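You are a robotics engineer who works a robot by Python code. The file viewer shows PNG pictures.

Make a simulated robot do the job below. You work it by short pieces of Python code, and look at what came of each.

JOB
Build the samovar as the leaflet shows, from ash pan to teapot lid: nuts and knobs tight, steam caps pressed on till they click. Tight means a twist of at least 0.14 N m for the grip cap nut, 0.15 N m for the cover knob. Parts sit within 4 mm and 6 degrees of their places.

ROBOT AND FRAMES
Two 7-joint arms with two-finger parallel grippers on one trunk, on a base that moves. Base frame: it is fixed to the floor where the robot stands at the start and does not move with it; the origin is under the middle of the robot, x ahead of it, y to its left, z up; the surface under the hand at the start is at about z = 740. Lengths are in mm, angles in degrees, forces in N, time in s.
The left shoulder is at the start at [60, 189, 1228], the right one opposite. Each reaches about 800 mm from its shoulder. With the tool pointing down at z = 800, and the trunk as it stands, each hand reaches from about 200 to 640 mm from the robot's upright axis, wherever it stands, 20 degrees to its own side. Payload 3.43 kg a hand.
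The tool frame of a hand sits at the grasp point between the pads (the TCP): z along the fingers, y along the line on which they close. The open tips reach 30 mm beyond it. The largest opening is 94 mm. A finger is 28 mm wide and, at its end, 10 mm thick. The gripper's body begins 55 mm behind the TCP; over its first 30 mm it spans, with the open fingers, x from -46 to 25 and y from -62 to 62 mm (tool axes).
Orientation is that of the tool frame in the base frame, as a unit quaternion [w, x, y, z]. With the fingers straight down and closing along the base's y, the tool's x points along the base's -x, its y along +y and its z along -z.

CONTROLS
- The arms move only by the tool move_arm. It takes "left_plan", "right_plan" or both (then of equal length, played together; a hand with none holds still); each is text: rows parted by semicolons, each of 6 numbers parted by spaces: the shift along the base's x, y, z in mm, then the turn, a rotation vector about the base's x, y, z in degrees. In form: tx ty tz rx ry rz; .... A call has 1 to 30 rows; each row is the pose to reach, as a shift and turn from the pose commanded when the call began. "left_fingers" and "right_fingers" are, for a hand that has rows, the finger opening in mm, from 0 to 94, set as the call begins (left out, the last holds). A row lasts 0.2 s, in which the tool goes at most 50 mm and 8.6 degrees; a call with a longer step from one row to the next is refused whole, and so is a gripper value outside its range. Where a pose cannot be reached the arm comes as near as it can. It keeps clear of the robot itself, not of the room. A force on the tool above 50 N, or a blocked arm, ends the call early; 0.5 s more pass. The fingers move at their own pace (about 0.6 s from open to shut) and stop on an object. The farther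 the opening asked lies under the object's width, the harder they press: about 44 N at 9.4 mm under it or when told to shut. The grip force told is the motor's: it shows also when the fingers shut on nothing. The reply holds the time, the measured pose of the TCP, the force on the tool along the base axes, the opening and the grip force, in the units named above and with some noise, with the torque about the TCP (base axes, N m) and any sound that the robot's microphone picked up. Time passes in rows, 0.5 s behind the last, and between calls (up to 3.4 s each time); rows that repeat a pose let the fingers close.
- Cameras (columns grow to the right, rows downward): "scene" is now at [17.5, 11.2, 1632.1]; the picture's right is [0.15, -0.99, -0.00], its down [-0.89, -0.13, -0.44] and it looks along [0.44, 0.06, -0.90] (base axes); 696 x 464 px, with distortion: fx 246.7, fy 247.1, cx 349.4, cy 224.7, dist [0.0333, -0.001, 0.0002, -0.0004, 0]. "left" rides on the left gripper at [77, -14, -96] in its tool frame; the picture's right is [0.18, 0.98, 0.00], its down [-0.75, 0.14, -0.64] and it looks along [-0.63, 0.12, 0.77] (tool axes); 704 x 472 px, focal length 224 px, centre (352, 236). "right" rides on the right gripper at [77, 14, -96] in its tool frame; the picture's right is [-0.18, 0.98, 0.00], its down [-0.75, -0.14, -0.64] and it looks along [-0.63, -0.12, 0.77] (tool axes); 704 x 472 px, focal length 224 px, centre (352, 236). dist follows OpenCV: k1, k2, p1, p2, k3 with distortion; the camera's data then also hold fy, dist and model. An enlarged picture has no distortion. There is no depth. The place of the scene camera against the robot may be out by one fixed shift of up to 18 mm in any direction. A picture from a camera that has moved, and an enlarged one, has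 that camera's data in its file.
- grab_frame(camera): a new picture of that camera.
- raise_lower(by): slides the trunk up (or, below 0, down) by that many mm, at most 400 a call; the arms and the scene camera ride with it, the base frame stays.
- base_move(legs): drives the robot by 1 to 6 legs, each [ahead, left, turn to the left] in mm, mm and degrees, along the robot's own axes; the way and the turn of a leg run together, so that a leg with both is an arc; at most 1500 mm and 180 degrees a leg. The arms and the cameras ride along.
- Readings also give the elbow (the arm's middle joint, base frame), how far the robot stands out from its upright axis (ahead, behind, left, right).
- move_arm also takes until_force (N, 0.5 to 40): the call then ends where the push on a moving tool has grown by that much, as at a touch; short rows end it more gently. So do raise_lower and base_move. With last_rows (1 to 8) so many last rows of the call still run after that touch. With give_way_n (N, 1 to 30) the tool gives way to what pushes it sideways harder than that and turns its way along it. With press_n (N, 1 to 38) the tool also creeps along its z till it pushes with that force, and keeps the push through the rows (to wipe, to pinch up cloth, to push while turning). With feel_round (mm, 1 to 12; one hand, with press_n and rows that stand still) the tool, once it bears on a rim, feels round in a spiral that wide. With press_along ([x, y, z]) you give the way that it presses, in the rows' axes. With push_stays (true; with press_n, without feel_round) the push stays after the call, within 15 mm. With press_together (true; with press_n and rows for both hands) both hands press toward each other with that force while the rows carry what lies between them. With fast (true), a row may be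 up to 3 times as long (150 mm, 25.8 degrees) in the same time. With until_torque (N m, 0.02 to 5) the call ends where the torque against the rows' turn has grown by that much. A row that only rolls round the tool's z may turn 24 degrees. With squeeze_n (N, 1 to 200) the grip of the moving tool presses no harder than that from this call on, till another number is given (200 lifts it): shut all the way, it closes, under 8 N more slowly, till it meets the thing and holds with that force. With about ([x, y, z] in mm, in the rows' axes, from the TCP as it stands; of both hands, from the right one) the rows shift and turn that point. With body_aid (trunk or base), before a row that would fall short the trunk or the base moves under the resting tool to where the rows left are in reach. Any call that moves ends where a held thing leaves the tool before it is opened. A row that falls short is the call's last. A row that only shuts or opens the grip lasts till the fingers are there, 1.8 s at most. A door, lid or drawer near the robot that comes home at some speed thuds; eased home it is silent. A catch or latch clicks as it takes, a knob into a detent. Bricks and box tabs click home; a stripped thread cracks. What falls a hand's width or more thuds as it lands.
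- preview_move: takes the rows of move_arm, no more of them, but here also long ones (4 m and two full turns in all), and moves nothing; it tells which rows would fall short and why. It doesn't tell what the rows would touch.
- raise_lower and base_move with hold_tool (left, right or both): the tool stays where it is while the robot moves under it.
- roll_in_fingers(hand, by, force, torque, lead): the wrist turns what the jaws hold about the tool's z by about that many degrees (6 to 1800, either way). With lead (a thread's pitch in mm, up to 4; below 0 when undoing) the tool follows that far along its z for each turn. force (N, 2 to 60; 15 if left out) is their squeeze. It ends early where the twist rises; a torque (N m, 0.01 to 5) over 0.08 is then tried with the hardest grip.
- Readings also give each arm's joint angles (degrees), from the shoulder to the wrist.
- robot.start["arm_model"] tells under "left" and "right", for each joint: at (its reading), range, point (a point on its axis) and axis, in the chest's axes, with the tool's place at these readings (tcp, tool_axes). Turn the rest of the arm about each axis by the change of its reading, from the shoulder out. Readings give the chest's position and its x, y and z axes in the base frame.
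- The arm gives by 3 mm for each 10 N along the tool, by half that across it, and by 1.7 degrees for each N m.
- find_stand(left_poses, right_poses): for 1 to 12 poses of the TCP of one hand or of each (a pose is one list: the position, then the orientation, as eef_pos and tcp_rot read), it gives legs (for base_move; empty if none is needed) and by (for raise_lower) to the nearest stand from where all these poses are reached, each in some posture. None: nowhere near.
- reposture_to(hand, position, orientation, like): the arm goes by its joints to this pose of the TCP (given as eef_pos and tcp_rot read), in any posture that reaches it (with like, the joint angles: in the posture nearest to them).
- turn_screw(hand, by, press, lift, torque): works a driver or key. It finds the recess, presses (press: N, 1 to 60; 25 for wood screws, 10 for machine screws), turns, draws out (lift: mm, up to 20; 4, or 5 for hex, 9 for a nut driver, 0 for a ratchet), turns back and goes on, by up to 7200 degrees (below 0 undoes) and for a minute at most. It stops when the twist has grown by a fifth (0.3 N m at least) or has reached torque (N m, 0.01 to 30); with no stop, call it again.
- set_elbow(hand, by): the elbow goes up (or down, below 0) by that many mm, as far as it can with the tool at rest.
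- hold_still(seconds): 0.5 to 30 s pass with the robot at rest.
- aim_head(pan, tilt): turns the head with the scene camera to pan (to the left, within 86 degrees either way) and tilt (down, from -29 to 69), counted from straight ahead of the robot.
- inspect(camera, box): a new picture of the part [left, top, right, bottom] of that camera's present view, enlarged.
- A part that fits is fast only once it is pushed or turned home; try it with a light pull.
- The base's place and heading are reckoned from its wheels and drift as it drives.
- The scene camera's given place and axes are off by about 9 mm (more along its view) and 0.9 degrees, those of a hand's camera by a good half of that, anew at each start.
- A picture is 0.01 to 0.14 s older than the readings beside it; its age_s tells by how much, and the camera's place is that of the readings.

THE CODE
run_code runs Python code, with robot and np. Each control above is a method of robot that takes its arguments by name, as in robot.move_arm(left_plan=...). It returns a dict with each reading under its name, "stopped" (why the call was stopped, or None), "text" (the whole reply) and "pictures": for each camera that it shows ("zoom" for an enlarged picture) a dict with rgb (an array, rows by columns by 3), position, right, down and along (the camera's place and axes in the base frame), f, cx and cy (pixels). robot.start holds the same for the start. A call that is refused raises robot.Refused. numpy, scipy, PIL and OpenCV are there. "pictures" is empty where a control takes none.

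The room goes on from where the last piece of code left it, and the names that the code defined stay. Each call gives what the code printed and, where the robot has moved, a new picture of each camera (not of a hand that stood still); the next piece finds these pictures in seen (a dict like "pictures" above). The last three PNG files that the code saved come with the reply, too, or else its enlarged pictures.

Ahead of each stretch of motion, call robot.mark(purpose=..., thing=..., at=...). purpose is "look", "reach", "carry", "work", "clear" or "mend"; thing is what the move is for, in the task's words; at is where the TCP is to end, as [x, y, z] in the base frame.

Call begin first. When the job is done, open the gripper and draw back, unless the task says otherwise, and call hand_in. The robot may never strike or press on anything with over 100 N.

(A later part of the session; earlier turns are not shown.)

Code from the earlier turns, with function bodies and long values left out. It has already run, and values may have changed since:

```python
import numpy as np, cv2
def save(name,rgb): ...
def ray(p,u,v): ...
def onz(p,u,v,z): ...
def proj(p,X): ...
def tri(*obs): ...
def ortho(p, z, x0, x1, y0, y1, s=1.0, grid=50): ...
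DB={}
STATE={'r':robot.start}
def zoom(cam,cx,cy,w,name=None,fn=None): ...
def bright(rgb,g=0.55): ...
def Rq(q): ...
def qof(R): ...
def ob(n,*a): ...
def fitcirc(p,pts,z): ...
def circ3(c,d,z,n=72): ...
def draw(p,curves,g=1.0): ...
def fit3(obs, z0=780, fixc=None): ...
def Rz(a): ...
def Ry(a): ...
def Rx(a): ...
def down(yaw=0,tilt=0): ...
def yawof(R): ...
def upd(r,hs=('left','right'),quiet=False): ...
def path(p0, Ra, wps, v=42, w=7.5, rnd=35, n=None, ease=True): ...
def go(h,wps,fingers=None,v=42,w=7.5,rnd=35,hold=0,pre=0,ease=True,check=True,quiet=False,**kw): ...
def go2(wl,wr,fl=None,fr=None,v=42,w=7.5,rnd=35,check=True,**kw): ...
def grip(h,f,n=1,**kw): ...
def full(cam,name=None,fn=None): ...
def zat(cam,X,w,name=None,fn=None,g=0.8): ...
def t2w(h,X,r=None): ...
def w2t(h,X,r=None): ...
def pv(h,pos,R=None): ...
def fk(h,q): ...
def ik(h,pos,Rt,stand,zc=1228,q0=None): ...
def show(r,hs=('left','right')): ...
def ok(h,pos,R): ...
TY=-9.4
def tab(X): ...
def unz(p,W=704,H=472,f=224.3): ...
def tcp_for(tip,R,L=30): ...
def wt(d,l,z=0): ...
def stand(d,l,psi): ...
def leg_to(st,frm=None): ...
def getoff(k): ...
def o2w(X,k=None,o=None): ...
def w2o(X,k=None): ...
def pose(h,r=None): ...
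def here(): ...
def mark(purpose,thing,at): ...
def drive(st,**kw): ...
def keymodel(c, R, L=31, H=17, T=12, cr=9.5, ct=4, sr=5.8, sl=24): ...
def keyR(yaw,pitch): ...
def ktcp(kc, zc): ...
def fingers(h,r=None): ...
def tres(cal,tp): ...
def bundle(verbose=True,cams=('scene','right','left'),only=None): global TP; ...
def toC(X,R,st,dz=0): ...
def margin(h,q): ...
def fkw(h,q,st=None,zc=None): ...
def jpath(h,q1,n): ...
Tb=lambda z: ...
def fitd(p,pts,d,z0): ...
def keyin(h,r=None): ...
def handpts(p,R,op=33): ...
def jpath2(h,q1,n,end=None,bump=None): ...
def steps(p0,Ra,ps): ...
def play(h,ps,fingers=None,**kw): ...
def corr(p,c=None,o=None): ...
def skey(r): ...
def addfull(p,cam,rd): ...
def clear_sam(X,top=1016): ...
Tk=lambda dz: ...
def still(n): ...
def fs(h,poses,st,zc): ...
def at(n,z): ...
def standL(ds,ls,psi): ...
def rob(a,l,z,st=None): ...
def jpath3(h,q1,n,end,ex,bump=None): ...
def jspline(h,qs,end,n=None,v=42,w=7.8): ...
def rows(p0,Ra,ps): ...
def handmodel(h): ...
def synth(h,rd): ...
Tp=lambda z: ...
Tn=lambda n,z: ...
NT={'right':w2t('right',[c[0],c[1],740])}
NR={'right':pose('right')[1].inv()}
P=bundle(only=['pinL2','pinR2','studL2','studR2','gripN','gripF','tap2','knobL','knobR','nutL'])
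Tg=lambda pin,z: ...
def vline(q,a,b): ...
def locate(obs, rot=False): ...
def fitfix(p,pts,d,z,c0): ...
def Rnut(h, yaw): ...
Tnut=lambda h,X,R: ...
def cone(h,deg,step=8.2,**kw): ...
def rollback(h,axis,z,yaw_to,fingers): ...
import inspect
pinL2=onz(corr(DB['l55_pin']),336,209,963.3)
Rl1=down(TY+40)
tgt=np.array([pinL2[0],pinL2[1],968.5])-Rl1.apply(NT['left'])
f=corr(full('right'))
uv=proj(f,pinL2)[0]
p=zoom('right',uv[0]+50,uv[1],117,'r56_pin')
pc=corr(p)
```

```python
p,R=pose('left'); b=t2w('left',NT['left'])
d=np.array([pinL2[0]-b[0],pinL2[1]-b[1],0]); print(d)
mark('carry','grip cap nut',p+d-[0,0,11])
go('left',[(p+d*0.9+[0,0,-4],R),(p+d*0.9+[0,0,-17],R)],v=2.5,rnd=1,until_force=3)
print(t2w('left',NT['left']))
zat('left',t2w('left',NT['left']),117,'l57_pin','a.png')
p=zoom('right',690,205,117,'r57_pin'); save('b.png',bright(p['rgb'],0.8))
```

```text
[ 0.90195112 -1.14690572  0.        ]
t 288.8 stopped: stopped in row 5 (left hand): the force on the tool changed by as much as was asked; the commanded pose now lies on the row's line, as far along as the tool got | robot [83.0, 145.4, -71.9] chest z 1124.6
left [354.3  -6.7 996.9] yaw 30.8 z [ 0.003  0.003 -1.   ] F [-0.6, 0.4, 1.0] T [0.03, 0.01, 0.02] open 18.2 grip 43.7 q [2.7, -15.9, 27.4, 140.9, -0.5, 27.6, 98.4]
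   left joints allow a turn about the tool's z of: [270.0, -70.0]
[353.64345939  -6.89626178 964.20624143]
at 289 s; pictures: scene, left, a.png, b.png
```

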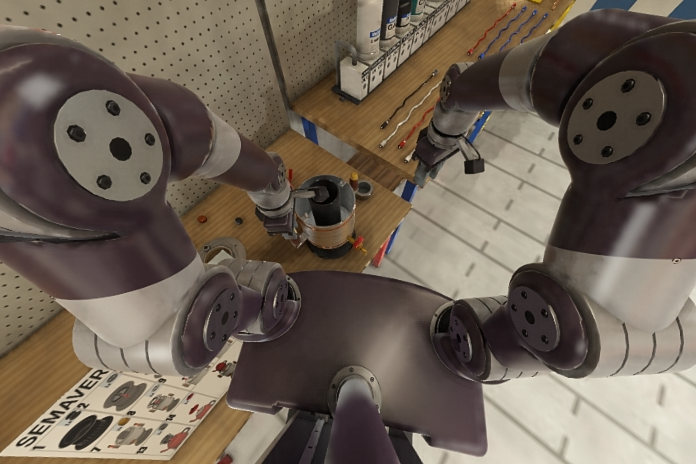

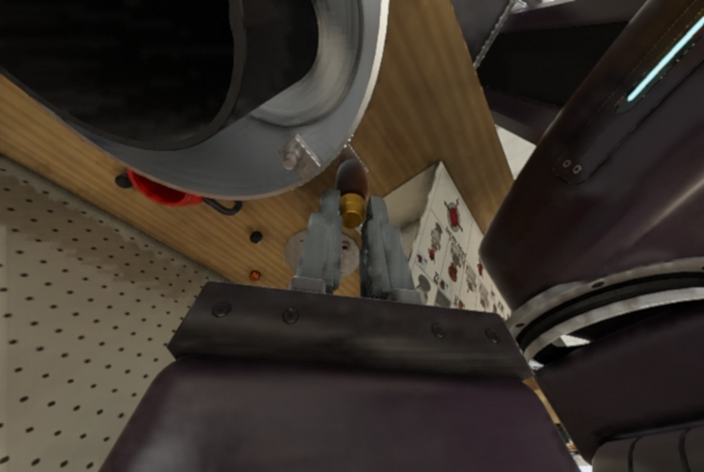

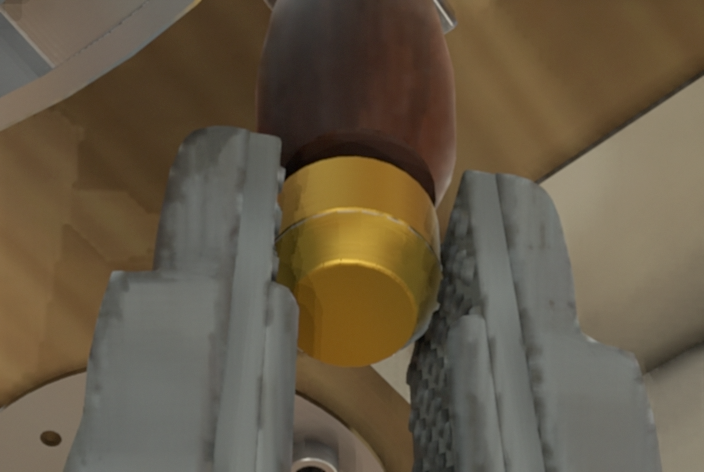

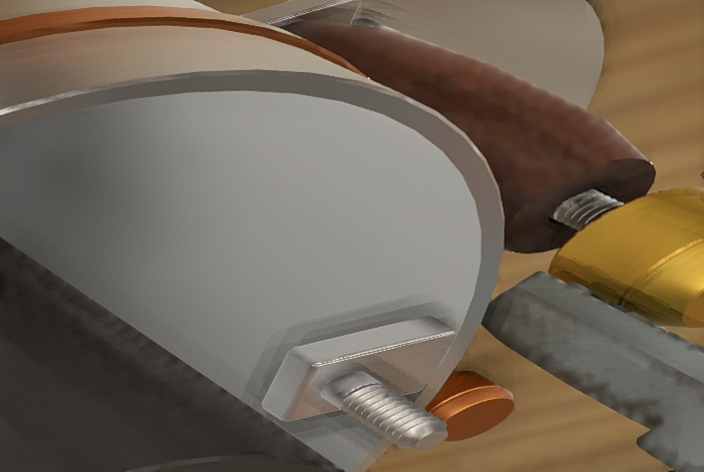

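```python
from PIL import Image
def crop(name,box,s=4,g=0.8):
    im=Image.fromarray(bright(DB[name]['rgb'],g).astype(np.uint8)).crop(box)
    return np.array(im.resize((im.width*s,im.height*s),Image.BICUBIC))
a=crop('r56_pin',(504,130,704,330)); b=crop('r57_pin',(504,130,704,330))
save('a.png',np.hstack([a,b]))
save('b.png',np.hstack([crop('l55_pin',(240,100,460,400),3),crop('l56_pin',(240,100,460,400),3)]))
for z in (963,964,965): print(onz(corr(DB['l55_pin']),336,209,z))
r=robot.inspect(camera='left',box=[235,100,412,218]); 
print(corr(DB['r57_pin'])['position'],corr(DB['l57_pin'])['position'])
for k in ('l55_pin','l56_pin','l57_pin'): print(DB[k]['position'],DB[k]['read']['left_eef_pos'],DB[k]['cx'],DB[k]['cy'],DB[k]['f'],DB[k]['along'])
```

```text
[353.71585738  -5.68870468 963.        ]
[353.30244341  -6.04443011 964.        ]
[352.88902945  -6.40015555 965.        ]
[  59.75946555 -215.53797704 1155.78660543] [ 291.66911975  -62.62978851 1094.2256594 ]
[ 284.7  -66.4 1115.9] [343.8, -18.3, 1019.6] 345.6 495.2 1435.5 [ 0.5044  0.4012 -0.7645]
[ 285.5  -66.5 1098.7] [344.3, -17.4, 1003.0] 355.0 410.5 1349.6 [ 0.5007  0.4066 -0.7642]
[ 285.6  -68.4 1093.9] [345.1, -19.7, 996.9] 355.0 410.5 1349.6 [ 0.499   0.4077 -0.7648]
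at 289 s; pictures: a.png, b.png
```

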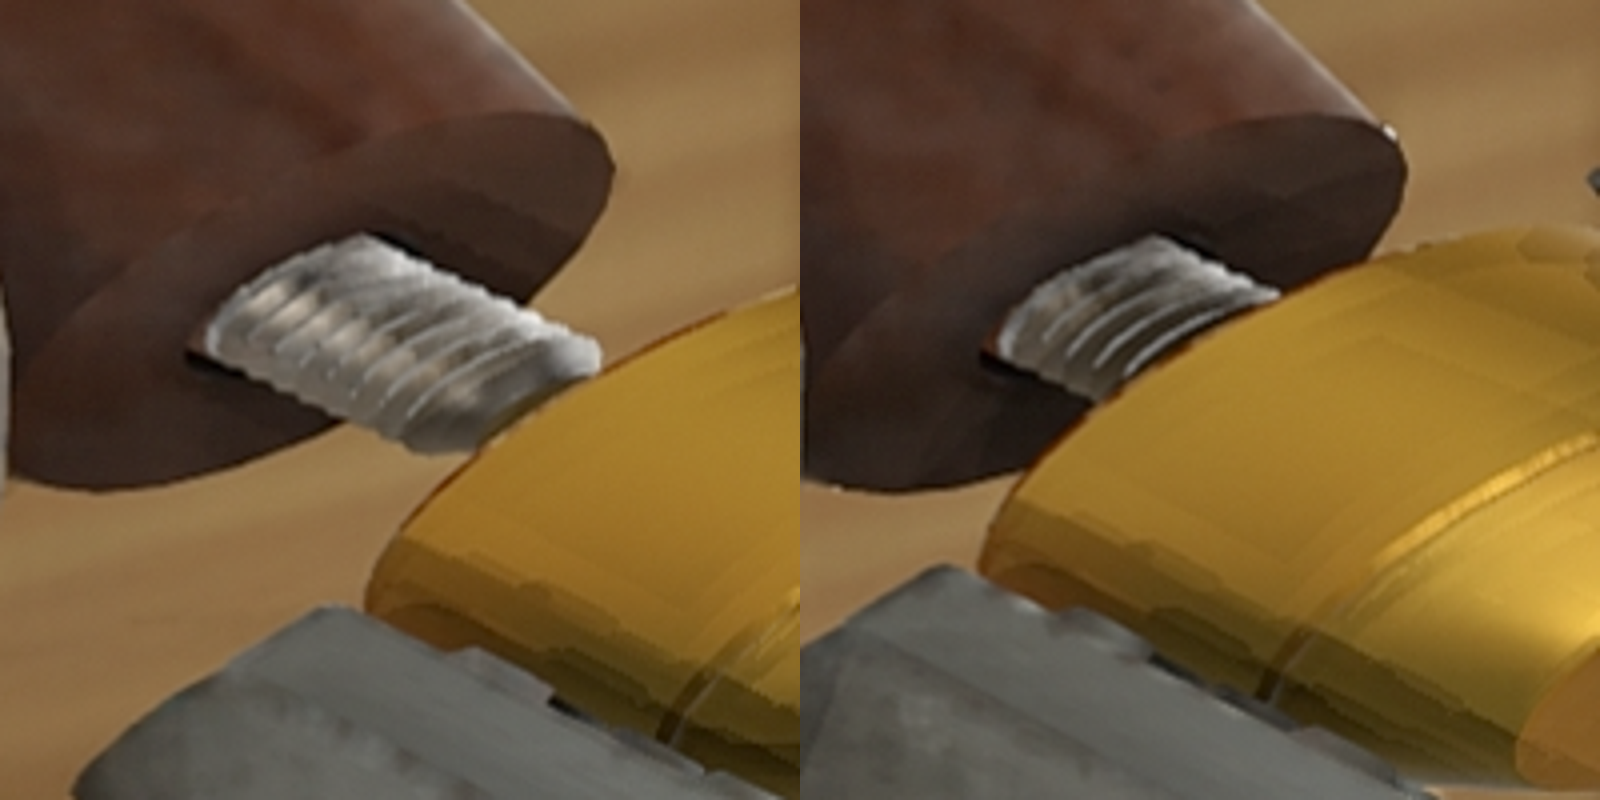

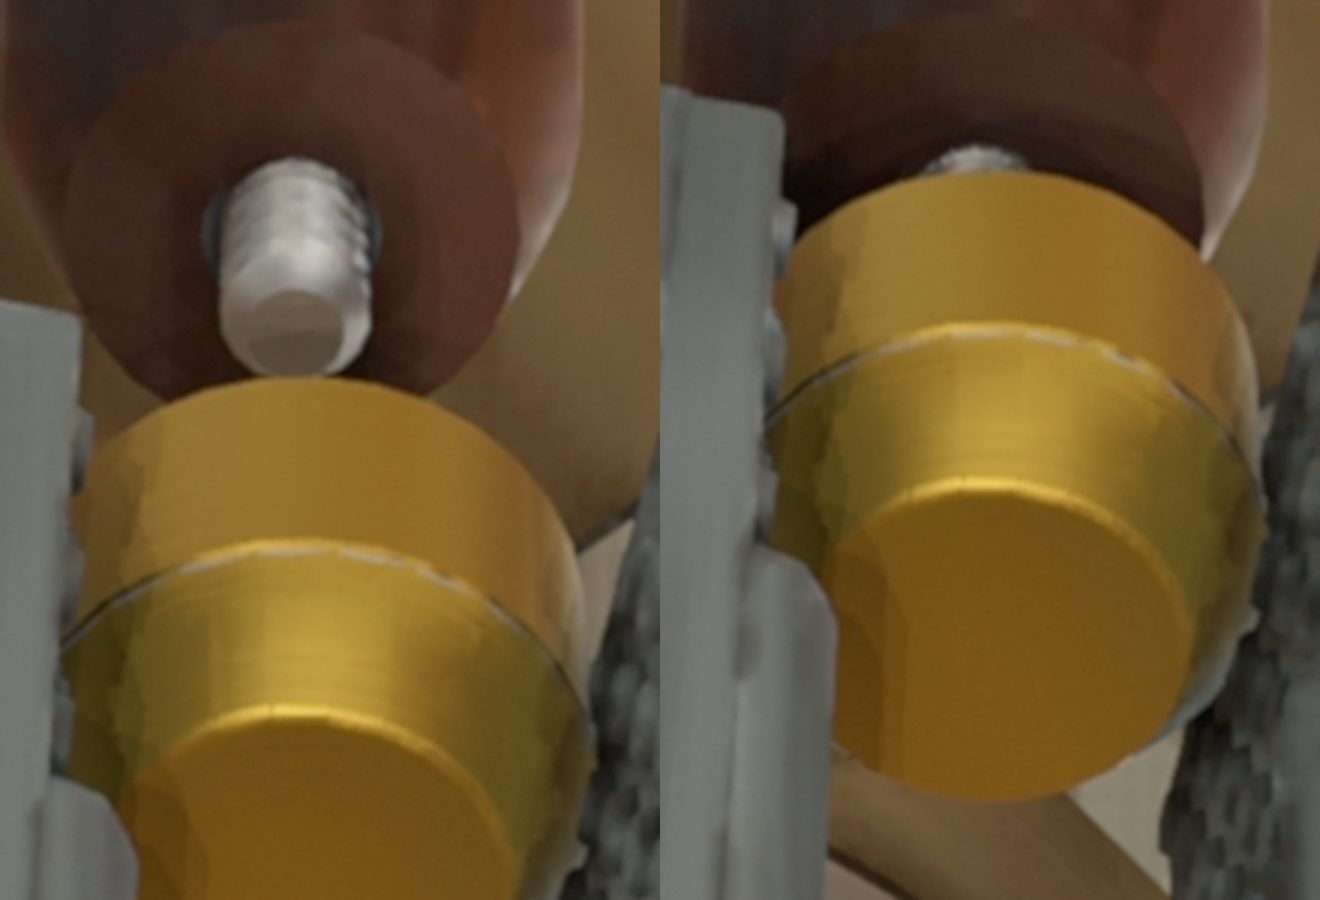

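```python
pt=onz(corr(DB['l55_pin']),338.7,210.7,963.8); b=t2w('left',NT['left']); d=pt-b; d[2]=0; print(pt,d)
p,R=pose('left')
mark('carry','grip cap nut',p+d-[0,0,4])
play('left',[(p+d*k,R) for k in (0.4,0.8,1,1,1,1)],press_n=5)
print(t2w('left',NT['left']))
zat('left',t2w('left',NT['left']),117,'l58_pin','a.png')
p=zoom('right',690,205,117,'r58_pin'); save('b.png',bright(p['rgb'],0.8))
```

```text
[353.34385903  -5.58179409 963.8       ] [-0.29960037  1.31446769  0.        ]
t 290.1 stopped: None | robot [83.0, 145.4, -71.9] chest z 1124.7
left [355.1  -5.1 992.8] yaw 30.8 z [ 0.003  0.003 -1.   ] F [0.4, -0.7, 4.7] T [0.05, -0.01, -0.02] open 18.2 grip 43.9 q [2.9, -15.5, 28.3, 141.0, -0.6, 26.2, 98.3]
   left_mean force: [0.32, -0.34, 2.5] | left joints allow a turn about the tool's z of: [270.0, -70.0]
[354.37916702  -5.26569922 960.10624143]
at 290 s; pictures: scene, left, a.png, b.png
```

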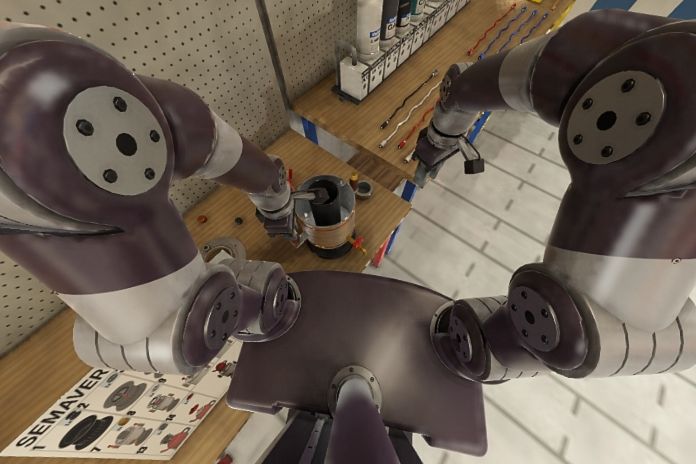

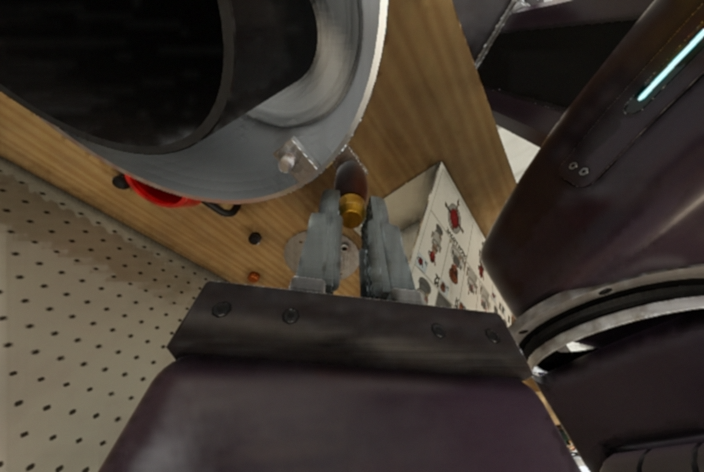

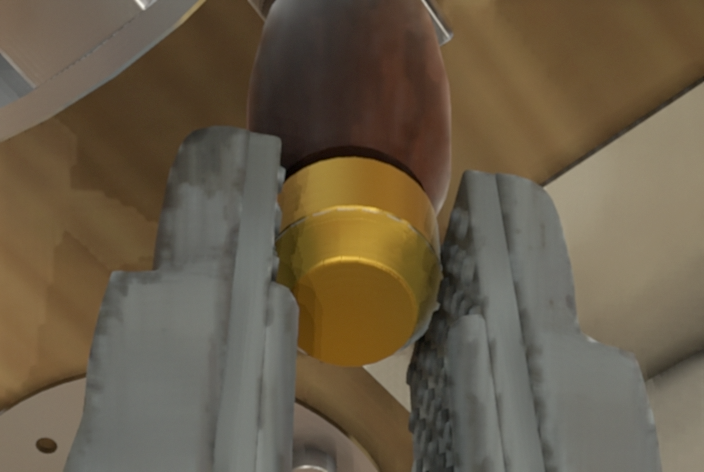

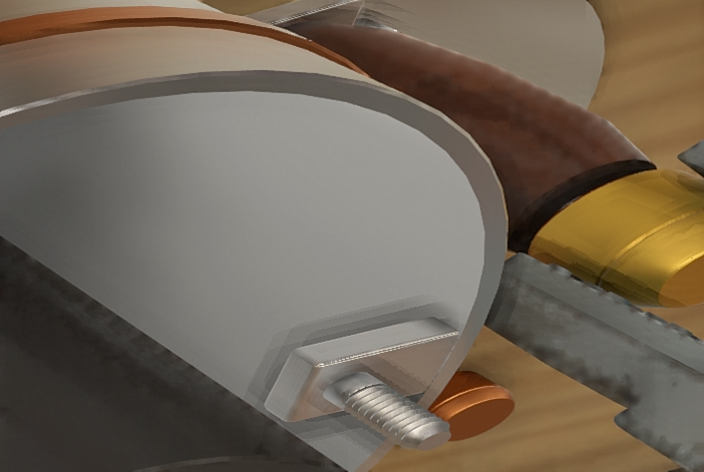

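```python
p,R=pose('left')
mark('work','grip cap nut',p-[0,0,4])
r=robot.roll_in_fingers(hand='left',by=1750,force=25,torque=0.22,lead=1.0)
upd(r,('left',)); print(r['text'][:900])
p=zoom('right',690,205,117,'r59_pin'); save('b.png',bright(p['rgb'],0.8))
zat('left',t2w('left',NT['left']),117,'l59_pin','a.png')
```

```text
t 355.8 stopped: None | robot [83.0, 145.4, -71.9] chest z 1124.6
left [355.3  -5.7 990.2] yaw 140.6 z [-0.011 -0.003 -1.   ] F [-0.8, 0.2, 0.6] T [0.02, 0.03, -0.01] open 29.5 grip 0.1 q [4.2, -13.2, 26.3, 142.3, 1.4, 24.6, -155.1]
   left_mean force: [-0.12, -0.37, -0.32] | fingers rolled: 1330.0 | strokes: 8
clock: 355.8
left_eef_pos: [346.1, -18.8, 990.2]
left_tcp_rot: [0.003, 0.934, -0.356, -0.005]
left_contact_force: [-0.8, 0.2, 0.6]
left_mean force: [-0.12, -0.37, -0.32]
left_wrist_torque: [0.02, 0.03, -0.01]
left_opening: 29.5
left_gripper_force: 0.1
left_joint angles: [4.2, -13.2, 26.3, 142.3, 1.4, 24.6, -155.1]
left_elbow: [294.4, 117.4, 1427.1]
right_eef_pos: [105.3, -262.8, 1059.6]
right_tcp_rot: [0.002, 0.228, 0.974, 0.002]
right_contact_force: [-1.0, 0.3, 0.3]
right_mean force: [-0.03, 0.06, -0.18]
right_wrist_torque: [-0.03, 0.0, -0.01]
right_opening: 29.3
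right_gripper_force: 0.0
right_joint angles: [-13.8, 4.9, 21.6, 102.7, 0.4, 50.7, -32.2]
right_elbow: [-17.7, -69.3, 1407.4]
trunk travel left (down, up): [-698.0, 292.0]
robot x, y, heading: [83.0, 145.4, -71.9]
stands out: [450.0, 265.0, 278.0, 268.0]
chest position: [84.4, 147.1, 1124.6]
chest axes: [[0.3067, -0.9518, -0.000
at 356 s; pictures: scene, left, b.png, a.png
```

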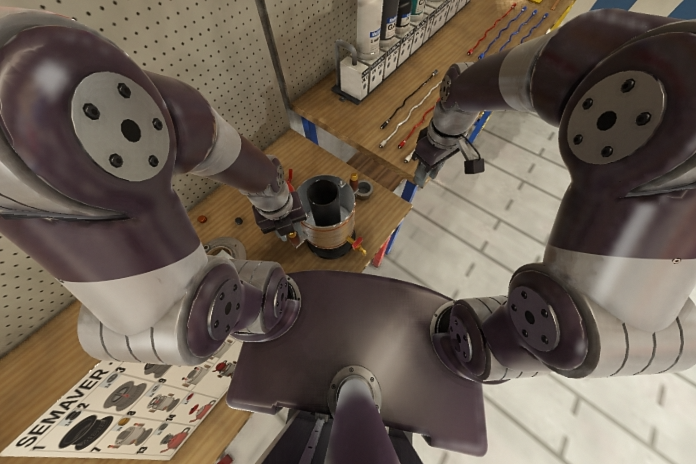

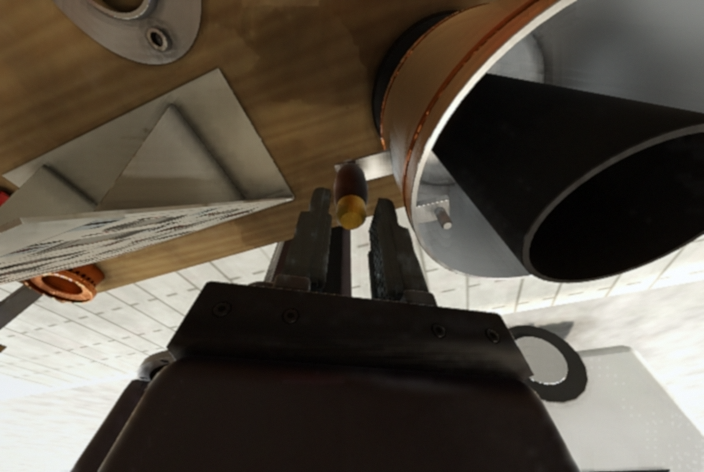

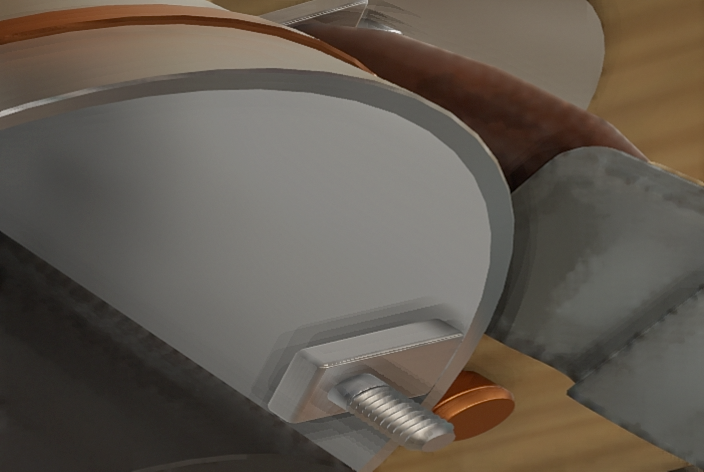

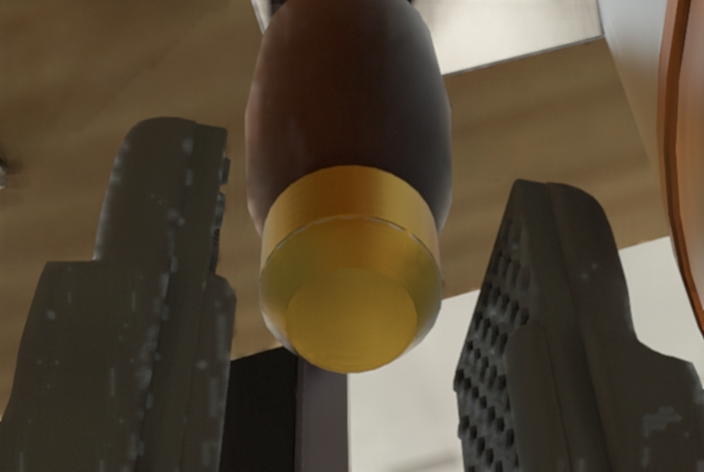

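```python
print(r['text'][900:])
print({k:v for k,v in r.items() if k not in ('text','pictures') and not k.startswith(('left','right'))})
print(P.keys())
```

```text
7], [0.9518, 0.3067, -0.0002], [0.0004, -0.0006, 1.0]]
head pan, tilt: [8.4, 63.8]
fingers rolled: 1330.0
strokes: 8
{'stopped': None, 'clock': 355.8, 'trunk travel left (down, up)': [-698.0, 292.0], 'robot x, y, heading': [83.0, 145.4, -71.9], 'stands out': [450.0, 265.0, 278.0, 268.0], 'chest position': [84.4, 147.1, 1124.6], 'chest axes': [[0.3067, -0.9518, -0.0007], [0.9518, 0.3067, -0.0002], [0.0004, -0.0006, 1.0]], 'head pan, tilt': [8.4, 63.8], 'fingers rolled': 1330.0, 'strokes': 8}
dict_keys(['capL', 'capR', 'foot', 'gratepost', 'gratetop', 'gripF', 'gripN', 'holeL', 'holeR', 'knobL', 'knobR', 'lid', 'nozF', 'nozN', 'nutL', 'nutR', 'panpost', 'pinL', 'pinL2', 'pinLb', 'pinR', 'pinR2', 'pinRb', 'spout', 'stemend', 'studL', 'studL2', 'studR', 'studR2', 'tap', 'tap2'])
at 356 s; pictures: none, as the robot has not moved
```

```python
p,R=pose('left')
mark('work','grip cap nut',p-[0,0,0.5])
r=robot.roll_in_fingers(hand='left',by=700,force=25,torque=0.22,lead=1.0)
upd(r,('left',)); print(r['text'][:200],'...',r['text'][-300:])
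p=zoom('right',690,205,117,'r60_pin'); save('b.png',bright(p['rgb'],0.8))
zat('left',t2w('left',NT['left']),117,'l60_pin','a.png')
```

```text
t 384.3 stopped: the twist at the wrist rose to the torque asked for | robot [83.0, 145.4, -71.9] chest z 1124.6
left [354.5  -4.7 990.1] yaw -108.2 z [-0.009 -0.002 -1.   ] F [-0.7, 0.6, 0.6] T [-0.02, 0.02, 0.0] open 29.5 grip 0.0 q [4.1, -12.6, 25.3, 142.8, 1.4, 24.5, -43.7]
   left_mean force: [0.09, -0.32, -0.49] | fingers rolled: 110.0 | strokes: 4
clock: 384.3
left_eef_pos: [345.3, -17.7, 990.1]
left_tcp_rot: [-0.002, 0.822, 0.57, -0.004]
left_contact_force: [-0.7, 0.6, 0.6]
left_mean force: [0.09, -0.32, -0.49]
left_wrist_torque: [-0.02, 0.02, ...  -71.9]
stands out: [450.0, 265.0, 259.0, 268.0]
chest position: [84.4, 147.0, 1124.6]
chest axes: [[0.3067, -0.9518, -0.0007], [0.9518, 0.3067, -0.0002], [0.0004, -0.0006, 1.0]]
head pan, tilt: [8.4, 63.8]
fingers rolled: 110.0
strokes: 4
stopped: the twist at the wrist rose to the torque asked for
at 384 s; pictures: scene, left, b.png, a.png
```

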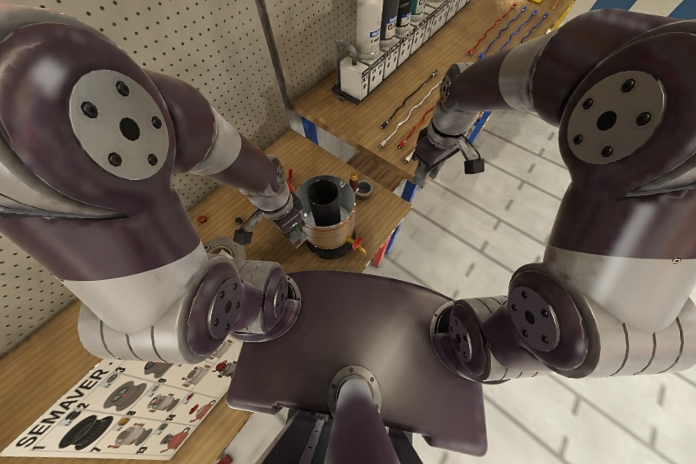

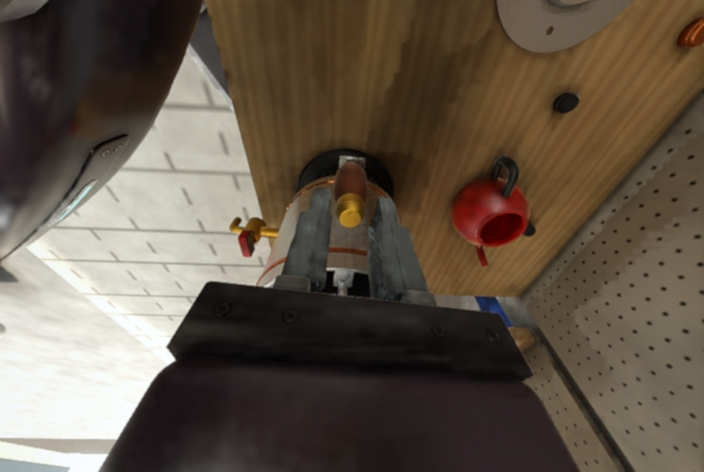

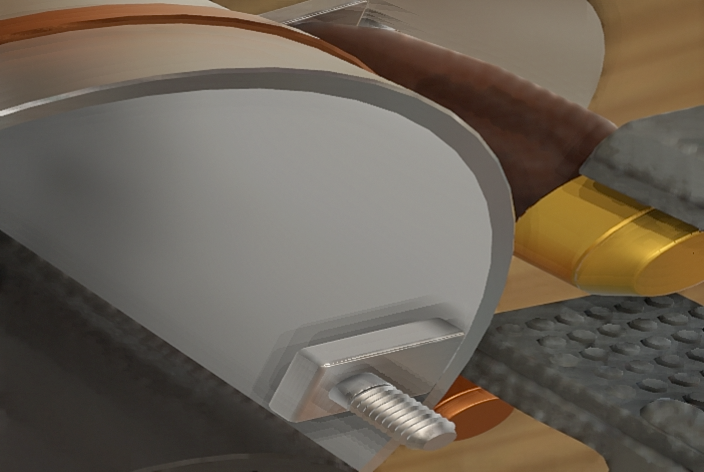

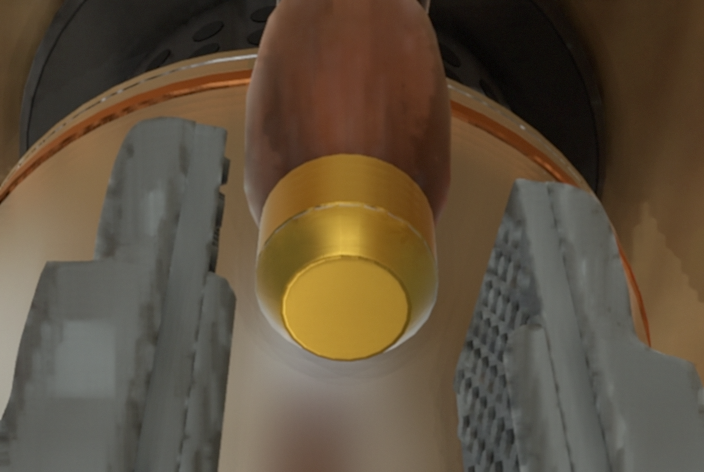

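```python
cv=np.array([600,127,745.])
for k,p in DB.items():
    try:
        if 'cam' not in p: continue
        q=corr(p); uv=proj(q,cv)[0]; H,W=p['rgb'].shape[:2]
        dist=np.linalg.norm(q['position']-cv)
        if 0<uv[0]<W and 0<uv[1]<H and np.dot(cv-q['position'],q['along'])>0: print(k,p['cam'],uv.round(),'px/mm',round(p['f']/dist,2),q['position'].round())
    except Exception as e: print(k,'err',e)
p=zoom('left',570,40,150,'l60_cov'); save('a.png',bright(p['rgb'],0.8))
p=zoom('left',500,210,150,'l60_pot'); save('b.png',bright(p['rgb'],0.8))
zat('scene',cv,117,'s60_cov','c.png')
```

```text
s_cover scene [279. 296.] px/mm 1.98 [  15.   15. 1627.]
r_cover right [360. 277.] px/mm 1.71 [ 303. -338. 1181.]
s_far scene [169. 455.] px/mm 2.31 [  15.   15. 1627.]
r3_cover right [351. 334.] px/mm 2.49 [ 253. -108.  987.]
s_wall scene [157. 307.] px/mm 0.8 [  15.   16. 1627.]
l1_cover left [492. 210.] px/mm 1.36 [ 456.  368. 1163.]
l1_full left [196. 122.] px/mm 0.45 [ 456.  368. 1163.]
r10_cover right [460. 219.] px/mm 1.79 [ 446.  -36. 1148.]
s3_far scene [194. 272.] px/mm 1.73 [-160.  -44. 1799.]
r20_body right [292. 464.] px/mm 0.72 [ 186. -305. 1159.]
l21_cover left [341. 146.] px/mm 1.94 [ 150.  -78. 1051.]
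s6_lh scene [580. 221.] px/mm 1.71 [-193.  -43. 1800.]
l25_leaf left [ 32. 440.] px/mm 1.13 [ 167.  124. 1208.]
l26_far left [586. 221.] px/mm 1.42 [ 321.  258. 1207.]
l33_far left [449. 133.] px/mm 1.58 [ 438.   26. 1208.]
r56_pin right [270. 209.] px/mm 1.78 [  60. -216. 1156.]
r57_pin right [269. 210.] px/mm 1.78 [  60. -216. 1156.]
r58_pin right [270. 210.] px/mm 1.78 [  60. -216. 1156.]
r59_pin right [270. 210.] px/mm 1.78 [  60. -216. 1156.]
r60_pin right [270. 209.] px/mm 1.78 [  60. -216. 1156.]
at 384 s; pictures: a.png, b.png, c.png
```

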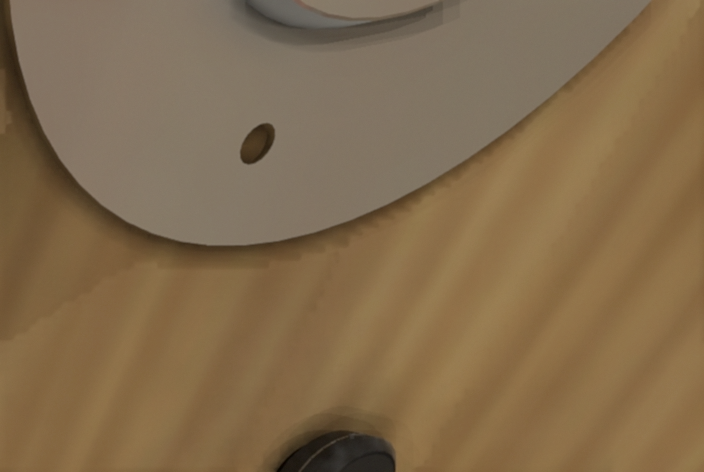

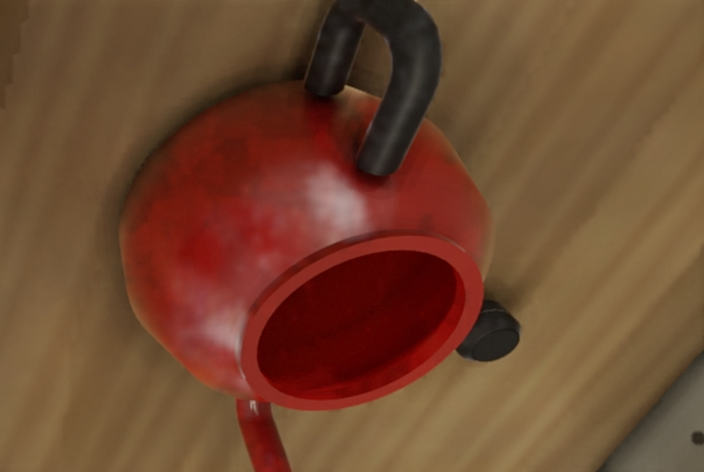

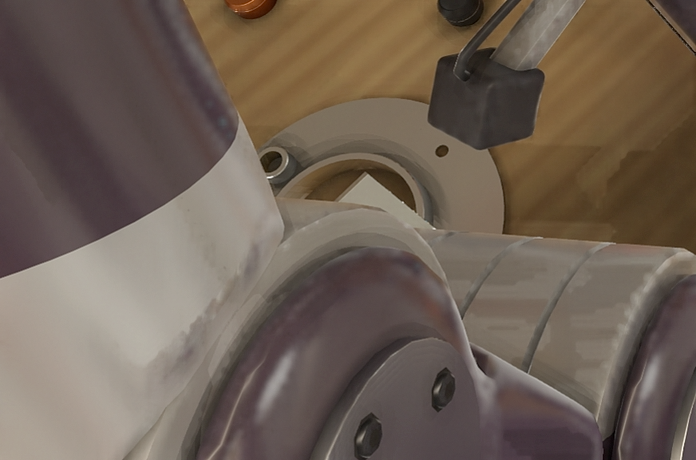

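```python
save('a.png',np.vstack([np.hstack([bright(DB['r3_cover']['rgb'],0.8),bright(DB['r10_cover']['rgb'],0.8)]),np.hstack([bright(DB['l21_cover']['rgb'],0.8),bright(DB['l33_far']['rgb'],0.8)])]))
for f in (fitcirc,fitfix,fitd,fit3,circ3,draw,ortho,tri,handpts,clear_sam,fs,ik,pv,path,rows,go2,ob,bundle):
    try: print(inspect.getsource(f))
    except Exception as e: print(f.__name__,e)
```

```text
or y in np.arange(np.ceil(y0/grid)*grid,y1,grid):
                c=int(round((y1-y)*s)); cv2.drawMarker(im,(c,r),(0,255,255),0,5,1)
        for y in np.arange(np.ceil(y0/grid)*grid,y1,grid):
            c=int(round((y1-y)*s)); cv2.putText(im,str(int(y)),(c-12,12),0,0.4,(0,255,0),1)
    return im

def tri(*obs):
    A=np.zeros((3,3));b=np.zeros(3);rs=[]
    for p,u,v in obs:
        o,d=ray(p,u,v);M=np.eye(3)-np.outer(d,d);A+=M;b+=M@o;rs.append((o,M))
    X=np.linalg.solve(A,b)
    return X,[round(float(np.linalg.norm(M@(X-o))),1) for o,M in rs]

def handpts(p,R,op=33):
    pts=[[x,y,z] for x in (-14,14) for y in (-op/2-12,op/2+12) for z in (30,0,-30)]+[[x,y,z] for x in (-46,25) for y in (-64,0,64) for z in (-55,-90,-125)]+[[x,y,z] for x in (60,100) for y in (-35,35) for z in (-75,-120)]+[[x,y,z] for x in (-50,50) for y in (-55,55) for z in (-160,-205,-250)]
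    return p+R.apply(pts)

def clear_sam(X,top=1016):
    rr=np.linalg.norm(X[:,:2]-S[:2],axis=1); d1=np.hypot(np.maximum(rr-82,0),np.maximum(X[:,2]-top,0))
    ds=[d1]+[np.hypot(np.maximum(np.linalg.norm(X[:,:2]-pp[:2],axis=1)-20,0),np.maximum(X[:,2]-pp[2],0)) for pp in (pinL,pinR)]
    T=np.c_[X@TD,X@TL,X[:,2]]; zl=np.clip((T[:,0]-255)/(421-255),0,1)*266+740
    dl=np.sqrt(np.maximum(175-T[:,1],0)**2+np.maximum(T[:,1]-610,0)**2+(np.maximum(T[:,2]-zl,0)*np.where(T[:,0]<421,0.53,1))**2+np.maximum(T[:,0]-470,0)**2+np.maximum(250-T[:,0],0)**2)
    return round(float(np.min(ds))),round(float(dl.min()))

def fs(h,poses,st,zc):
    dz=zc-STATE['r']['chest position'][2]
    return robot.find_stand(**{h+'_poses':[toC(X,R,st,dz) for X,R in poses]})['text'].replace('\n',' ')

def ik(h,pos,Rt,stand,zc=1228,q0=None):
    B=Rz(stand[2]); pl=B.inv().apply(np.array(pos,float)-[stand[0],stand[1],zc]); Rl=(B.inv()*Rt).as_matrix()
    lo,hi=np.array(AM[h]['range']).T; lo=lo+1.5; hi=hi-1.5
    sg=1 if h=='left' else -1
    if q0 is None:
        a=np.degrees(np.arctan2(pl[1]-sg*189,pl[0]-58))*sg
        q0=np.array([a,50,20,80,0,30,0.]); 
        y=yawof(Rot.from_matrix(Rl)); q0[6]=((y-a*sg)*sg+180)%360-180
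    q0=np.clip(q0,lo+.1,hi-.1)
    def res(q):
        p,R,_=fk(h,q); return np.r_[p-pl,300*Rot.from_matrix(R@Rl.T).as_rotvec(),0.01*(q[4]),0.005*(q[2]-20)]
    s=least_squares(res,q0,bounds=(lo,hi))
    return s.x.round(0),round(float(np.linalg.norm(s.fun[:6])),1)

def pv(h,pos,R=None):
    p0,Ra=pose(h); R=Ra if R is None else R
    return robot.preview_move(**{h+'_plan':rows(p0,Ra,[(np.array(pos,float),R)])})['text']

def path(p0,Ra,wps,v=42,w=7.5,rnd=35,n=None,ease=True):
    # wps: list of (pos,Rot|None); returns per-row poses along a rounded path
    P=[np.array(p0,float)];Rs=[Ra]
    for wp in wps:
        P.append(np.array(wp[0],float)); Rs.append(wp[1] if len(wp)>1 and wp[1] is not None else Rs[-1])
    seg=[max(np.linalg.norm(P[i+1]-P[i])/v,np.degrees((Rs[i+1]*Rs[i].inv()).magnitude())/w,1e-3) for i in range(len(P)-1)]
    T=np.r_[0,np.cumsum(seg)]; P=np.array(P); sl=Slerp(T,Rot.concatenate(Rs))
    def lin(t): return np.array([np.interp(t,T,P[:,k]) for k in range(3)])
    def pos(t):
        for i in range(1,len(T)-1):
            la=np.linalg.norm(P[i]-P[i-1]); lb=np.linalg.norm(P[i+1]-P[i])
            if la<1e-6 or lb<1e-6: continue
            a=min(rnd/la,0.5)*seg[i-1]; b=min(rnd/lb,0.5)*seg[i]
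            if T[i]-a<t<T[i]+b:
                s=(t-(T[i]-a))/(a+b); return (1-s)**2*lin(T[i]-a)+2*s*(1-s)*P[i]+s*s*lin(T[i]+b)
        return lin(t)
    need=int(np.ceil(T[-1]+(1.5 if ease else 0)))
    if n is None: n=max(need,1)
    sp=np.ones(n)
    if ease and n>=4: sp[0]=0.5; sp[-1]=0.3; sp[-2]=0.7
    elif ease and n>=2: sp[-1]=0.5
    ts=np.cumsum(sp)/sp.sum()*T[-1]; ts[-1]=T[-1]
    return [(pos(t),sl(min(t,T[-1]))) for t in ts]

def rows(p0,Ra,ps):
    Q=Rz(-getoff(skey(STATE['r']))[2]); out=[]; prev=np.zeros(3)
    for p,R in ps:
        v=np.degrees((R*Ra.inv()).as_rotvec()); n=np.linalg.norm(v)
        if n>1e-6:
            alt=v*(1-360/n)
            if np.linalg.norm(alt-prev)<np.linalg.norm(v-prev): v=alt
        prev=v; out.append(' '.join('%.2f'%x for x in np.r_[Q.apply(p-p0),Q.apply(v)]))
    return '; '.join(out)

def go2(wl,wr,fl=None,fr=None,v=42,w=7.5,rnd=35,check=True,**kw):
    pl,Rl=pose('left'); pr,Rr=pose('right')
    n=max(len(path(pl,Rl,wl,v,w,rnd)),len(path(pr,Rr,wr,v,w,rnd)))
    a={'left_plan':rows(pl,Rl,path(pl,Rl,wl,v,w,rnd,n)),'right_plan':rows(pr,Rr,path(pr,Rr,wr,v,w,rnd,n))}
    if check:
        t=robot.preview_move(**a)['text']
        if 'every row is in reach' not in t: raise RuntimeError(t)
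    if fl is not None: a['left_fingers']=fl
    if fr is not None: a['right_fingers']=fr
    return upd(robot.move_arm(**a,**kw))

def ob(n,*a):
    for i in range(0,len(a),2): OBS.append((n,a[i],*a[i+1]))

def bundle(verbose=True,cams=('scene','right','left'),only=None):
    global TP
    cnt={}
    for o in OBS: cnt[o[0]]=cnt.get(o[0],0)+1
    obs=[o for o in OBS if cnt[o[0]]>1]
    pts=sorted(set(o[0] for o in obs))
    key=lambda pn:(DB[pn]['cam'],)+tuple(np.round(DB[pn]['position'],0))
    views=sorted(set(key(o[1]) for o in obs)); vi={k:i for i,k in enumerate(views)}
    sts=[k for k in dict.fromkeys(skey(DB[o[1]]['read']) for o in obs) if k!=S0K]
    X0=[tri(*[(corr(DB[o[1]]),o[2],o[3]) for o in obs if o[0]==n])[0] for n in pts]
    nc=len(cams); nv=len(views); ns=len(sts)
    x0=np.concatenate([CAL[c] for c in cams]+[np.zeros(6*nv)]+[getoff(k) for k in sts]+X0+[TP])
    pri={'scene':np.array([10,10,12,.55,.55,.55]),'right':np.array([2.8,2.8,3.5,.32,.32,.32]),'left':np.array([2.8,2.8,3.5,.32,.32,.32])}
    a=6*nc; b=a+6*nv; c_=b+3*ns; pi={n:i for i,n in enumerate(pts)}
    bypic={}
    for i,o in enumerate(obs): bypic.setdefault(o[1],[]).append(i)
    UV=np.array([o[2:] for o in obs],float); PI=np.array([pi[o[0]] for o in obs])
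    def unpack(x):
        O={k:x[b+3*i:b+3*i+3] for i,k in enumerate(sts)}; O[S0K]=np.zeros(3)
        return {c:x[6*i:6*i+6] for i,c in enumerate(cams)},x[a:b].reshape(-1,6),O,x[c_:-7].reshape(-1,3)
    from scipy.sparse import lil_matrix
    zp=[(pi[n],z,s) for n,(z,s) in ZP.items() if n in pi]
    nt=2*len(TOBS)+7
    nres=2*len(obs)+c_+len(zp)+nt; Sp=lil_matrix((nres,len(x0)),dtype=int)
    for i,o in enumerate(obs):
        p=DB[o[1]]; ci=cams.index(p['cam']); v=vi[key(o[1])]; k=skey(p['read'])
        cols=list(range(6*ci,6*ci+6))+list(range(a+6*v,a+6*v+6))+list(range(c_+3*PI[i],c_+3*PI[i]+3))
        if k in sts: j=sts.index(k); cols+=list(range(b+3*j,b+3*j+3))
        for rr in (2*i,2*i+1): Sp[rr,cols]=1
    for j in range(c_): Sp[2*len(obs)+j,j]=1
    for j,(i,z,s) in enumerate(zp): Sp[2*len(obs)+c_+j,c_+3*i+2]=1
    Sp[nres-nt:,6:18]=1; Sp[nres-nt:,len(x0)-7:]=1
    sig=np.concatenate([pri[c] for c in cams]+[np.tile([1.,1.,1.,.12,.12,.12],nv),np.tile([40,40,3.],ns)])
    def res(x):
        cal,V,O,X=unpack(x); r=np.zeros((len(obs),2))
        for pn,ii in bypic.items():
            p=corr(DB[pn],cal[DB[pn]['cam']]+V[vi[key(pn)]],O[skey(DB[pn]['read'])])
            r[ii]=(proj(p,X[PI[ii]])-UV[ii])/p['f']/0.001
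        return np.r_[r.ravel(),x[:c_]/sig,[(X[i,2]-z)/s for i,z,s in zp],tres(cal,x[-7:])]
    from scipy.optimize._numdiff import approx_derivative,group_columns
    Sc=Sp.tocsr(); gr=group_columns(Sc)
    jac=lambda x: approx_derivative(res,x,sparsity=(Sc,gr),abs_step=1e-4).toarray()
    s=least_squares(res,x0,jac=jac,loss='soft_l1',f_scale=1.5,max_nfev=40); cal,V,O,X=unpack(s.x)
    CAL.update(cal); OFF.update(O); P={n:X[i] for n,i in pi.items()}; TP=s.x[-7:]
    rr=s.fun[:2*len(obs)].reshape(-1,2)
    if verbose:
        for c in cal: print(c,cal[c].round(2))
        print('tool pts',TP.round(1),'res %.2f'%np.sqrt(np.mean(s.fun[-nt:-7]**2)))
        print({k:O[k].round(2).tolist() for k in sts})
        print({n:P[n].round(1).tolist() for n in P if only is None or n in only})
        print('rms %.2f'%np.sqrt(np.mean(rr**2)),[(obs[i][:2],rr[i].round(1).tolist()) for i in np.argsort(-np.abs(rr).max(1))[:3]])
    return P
at 384 s; pictures: a.png
```

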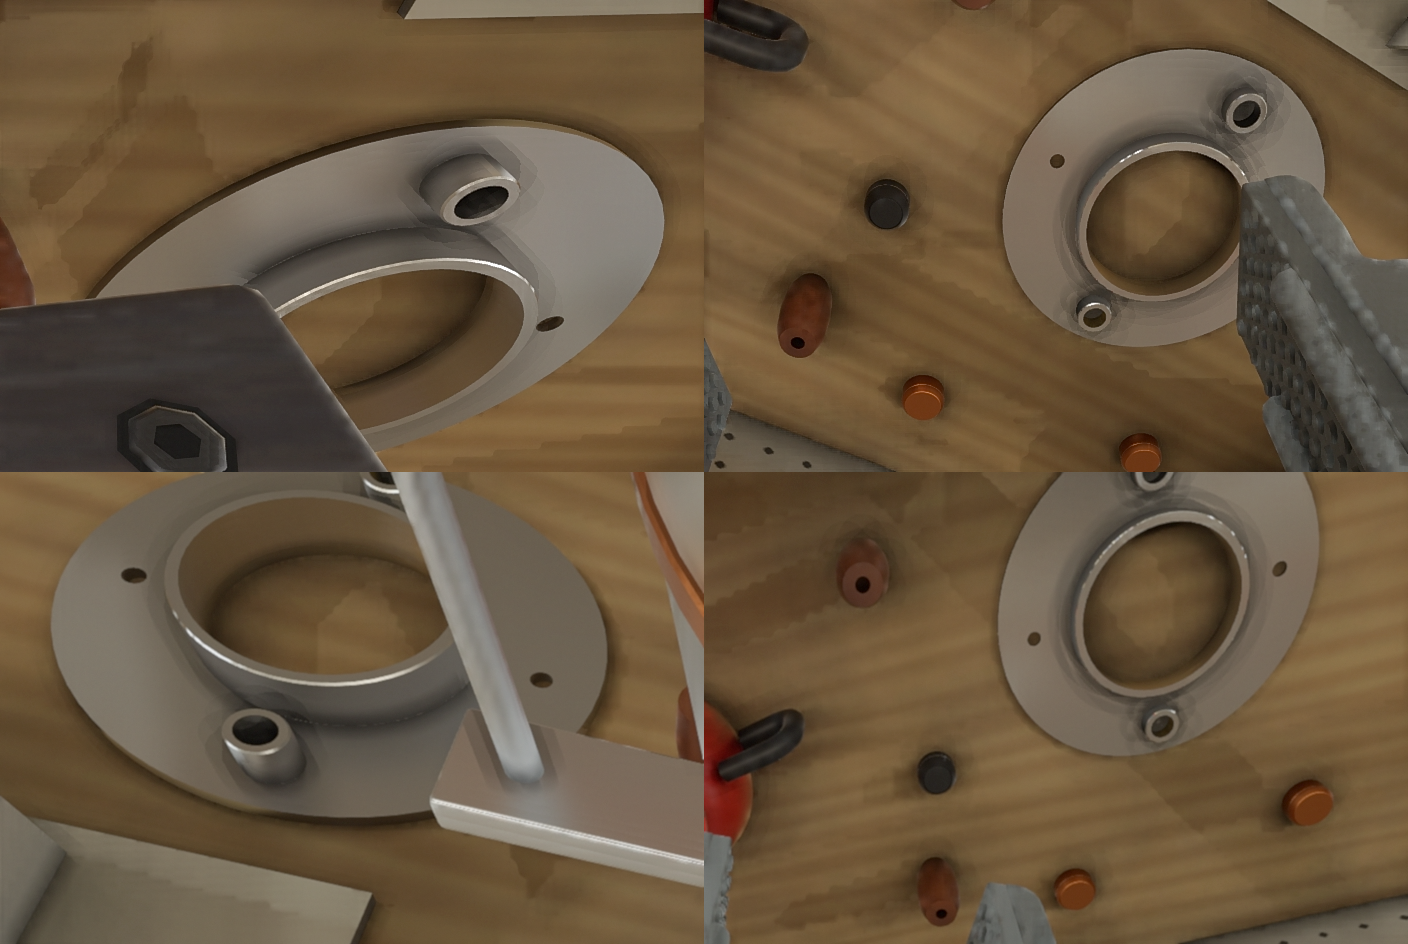

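```python
from scipy.ndimage import map_coordinates
cc=(P['holeL']+P['holeR'])/2
ims=[]
for n in ('r3_cover','r10_cover','l21_cover','l33_far'):
    q=corr(DB[n]); ims.append(draw(q,[circ3(cc,88,759,90),circ3(cc,80,759,90),circ3(cc,166,743,120),circ3(P['nozN'],17,753,20),circ3(P['holeR'],7,743,12)],0.8))
save('a.png',np.vstack([np.hstack(ims[:2]),np.hstack(ims[2:])]))
# collar outer, top edge
o=[(corr(DB['l21_cover']),[(166,110),(180,67),(240,29),(320,19),(395,29),(185,152),(250,201),(330,214),(400,202),(445,172)]),
   (corr(DB['l33_far']),[(373,148),(385,105),(425,57),(480,37),(525,53),(545,100),(530,160),(490,207),(435,226),(390,205)]),
   (corr(DB['r10_cover']),[(375,240),(390,190),(430,154),(480,142),(520,152),(390,280),(440,301),(490,291),(525,262)]),
   (corr(DB['r3_cover']),[(290,300),(350,276),(420,260),(480,259),(520,277),(537,310),(520,360),(470,402),(400,432)])]
print(fit3(o,758))
for oo in o: print(fitcirc(oo[0],oo[1],758))
```

```text
(array([600. , 127.1, 754.9,  89.4]), 3.89)
(array([595.1, 125.1]), np.float64(88.4), np.float64(2.13))
(array([599.4, 127.7]), np.float64(87.8), np.float64(1.3))
(array([598.6, 123.9]), np.float64(87.5), np.float64(1.32))
(array([596.9, 122.2]), np.float64(92.3), np.float64(1.22))
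at 384 s; pictures: a.png
```

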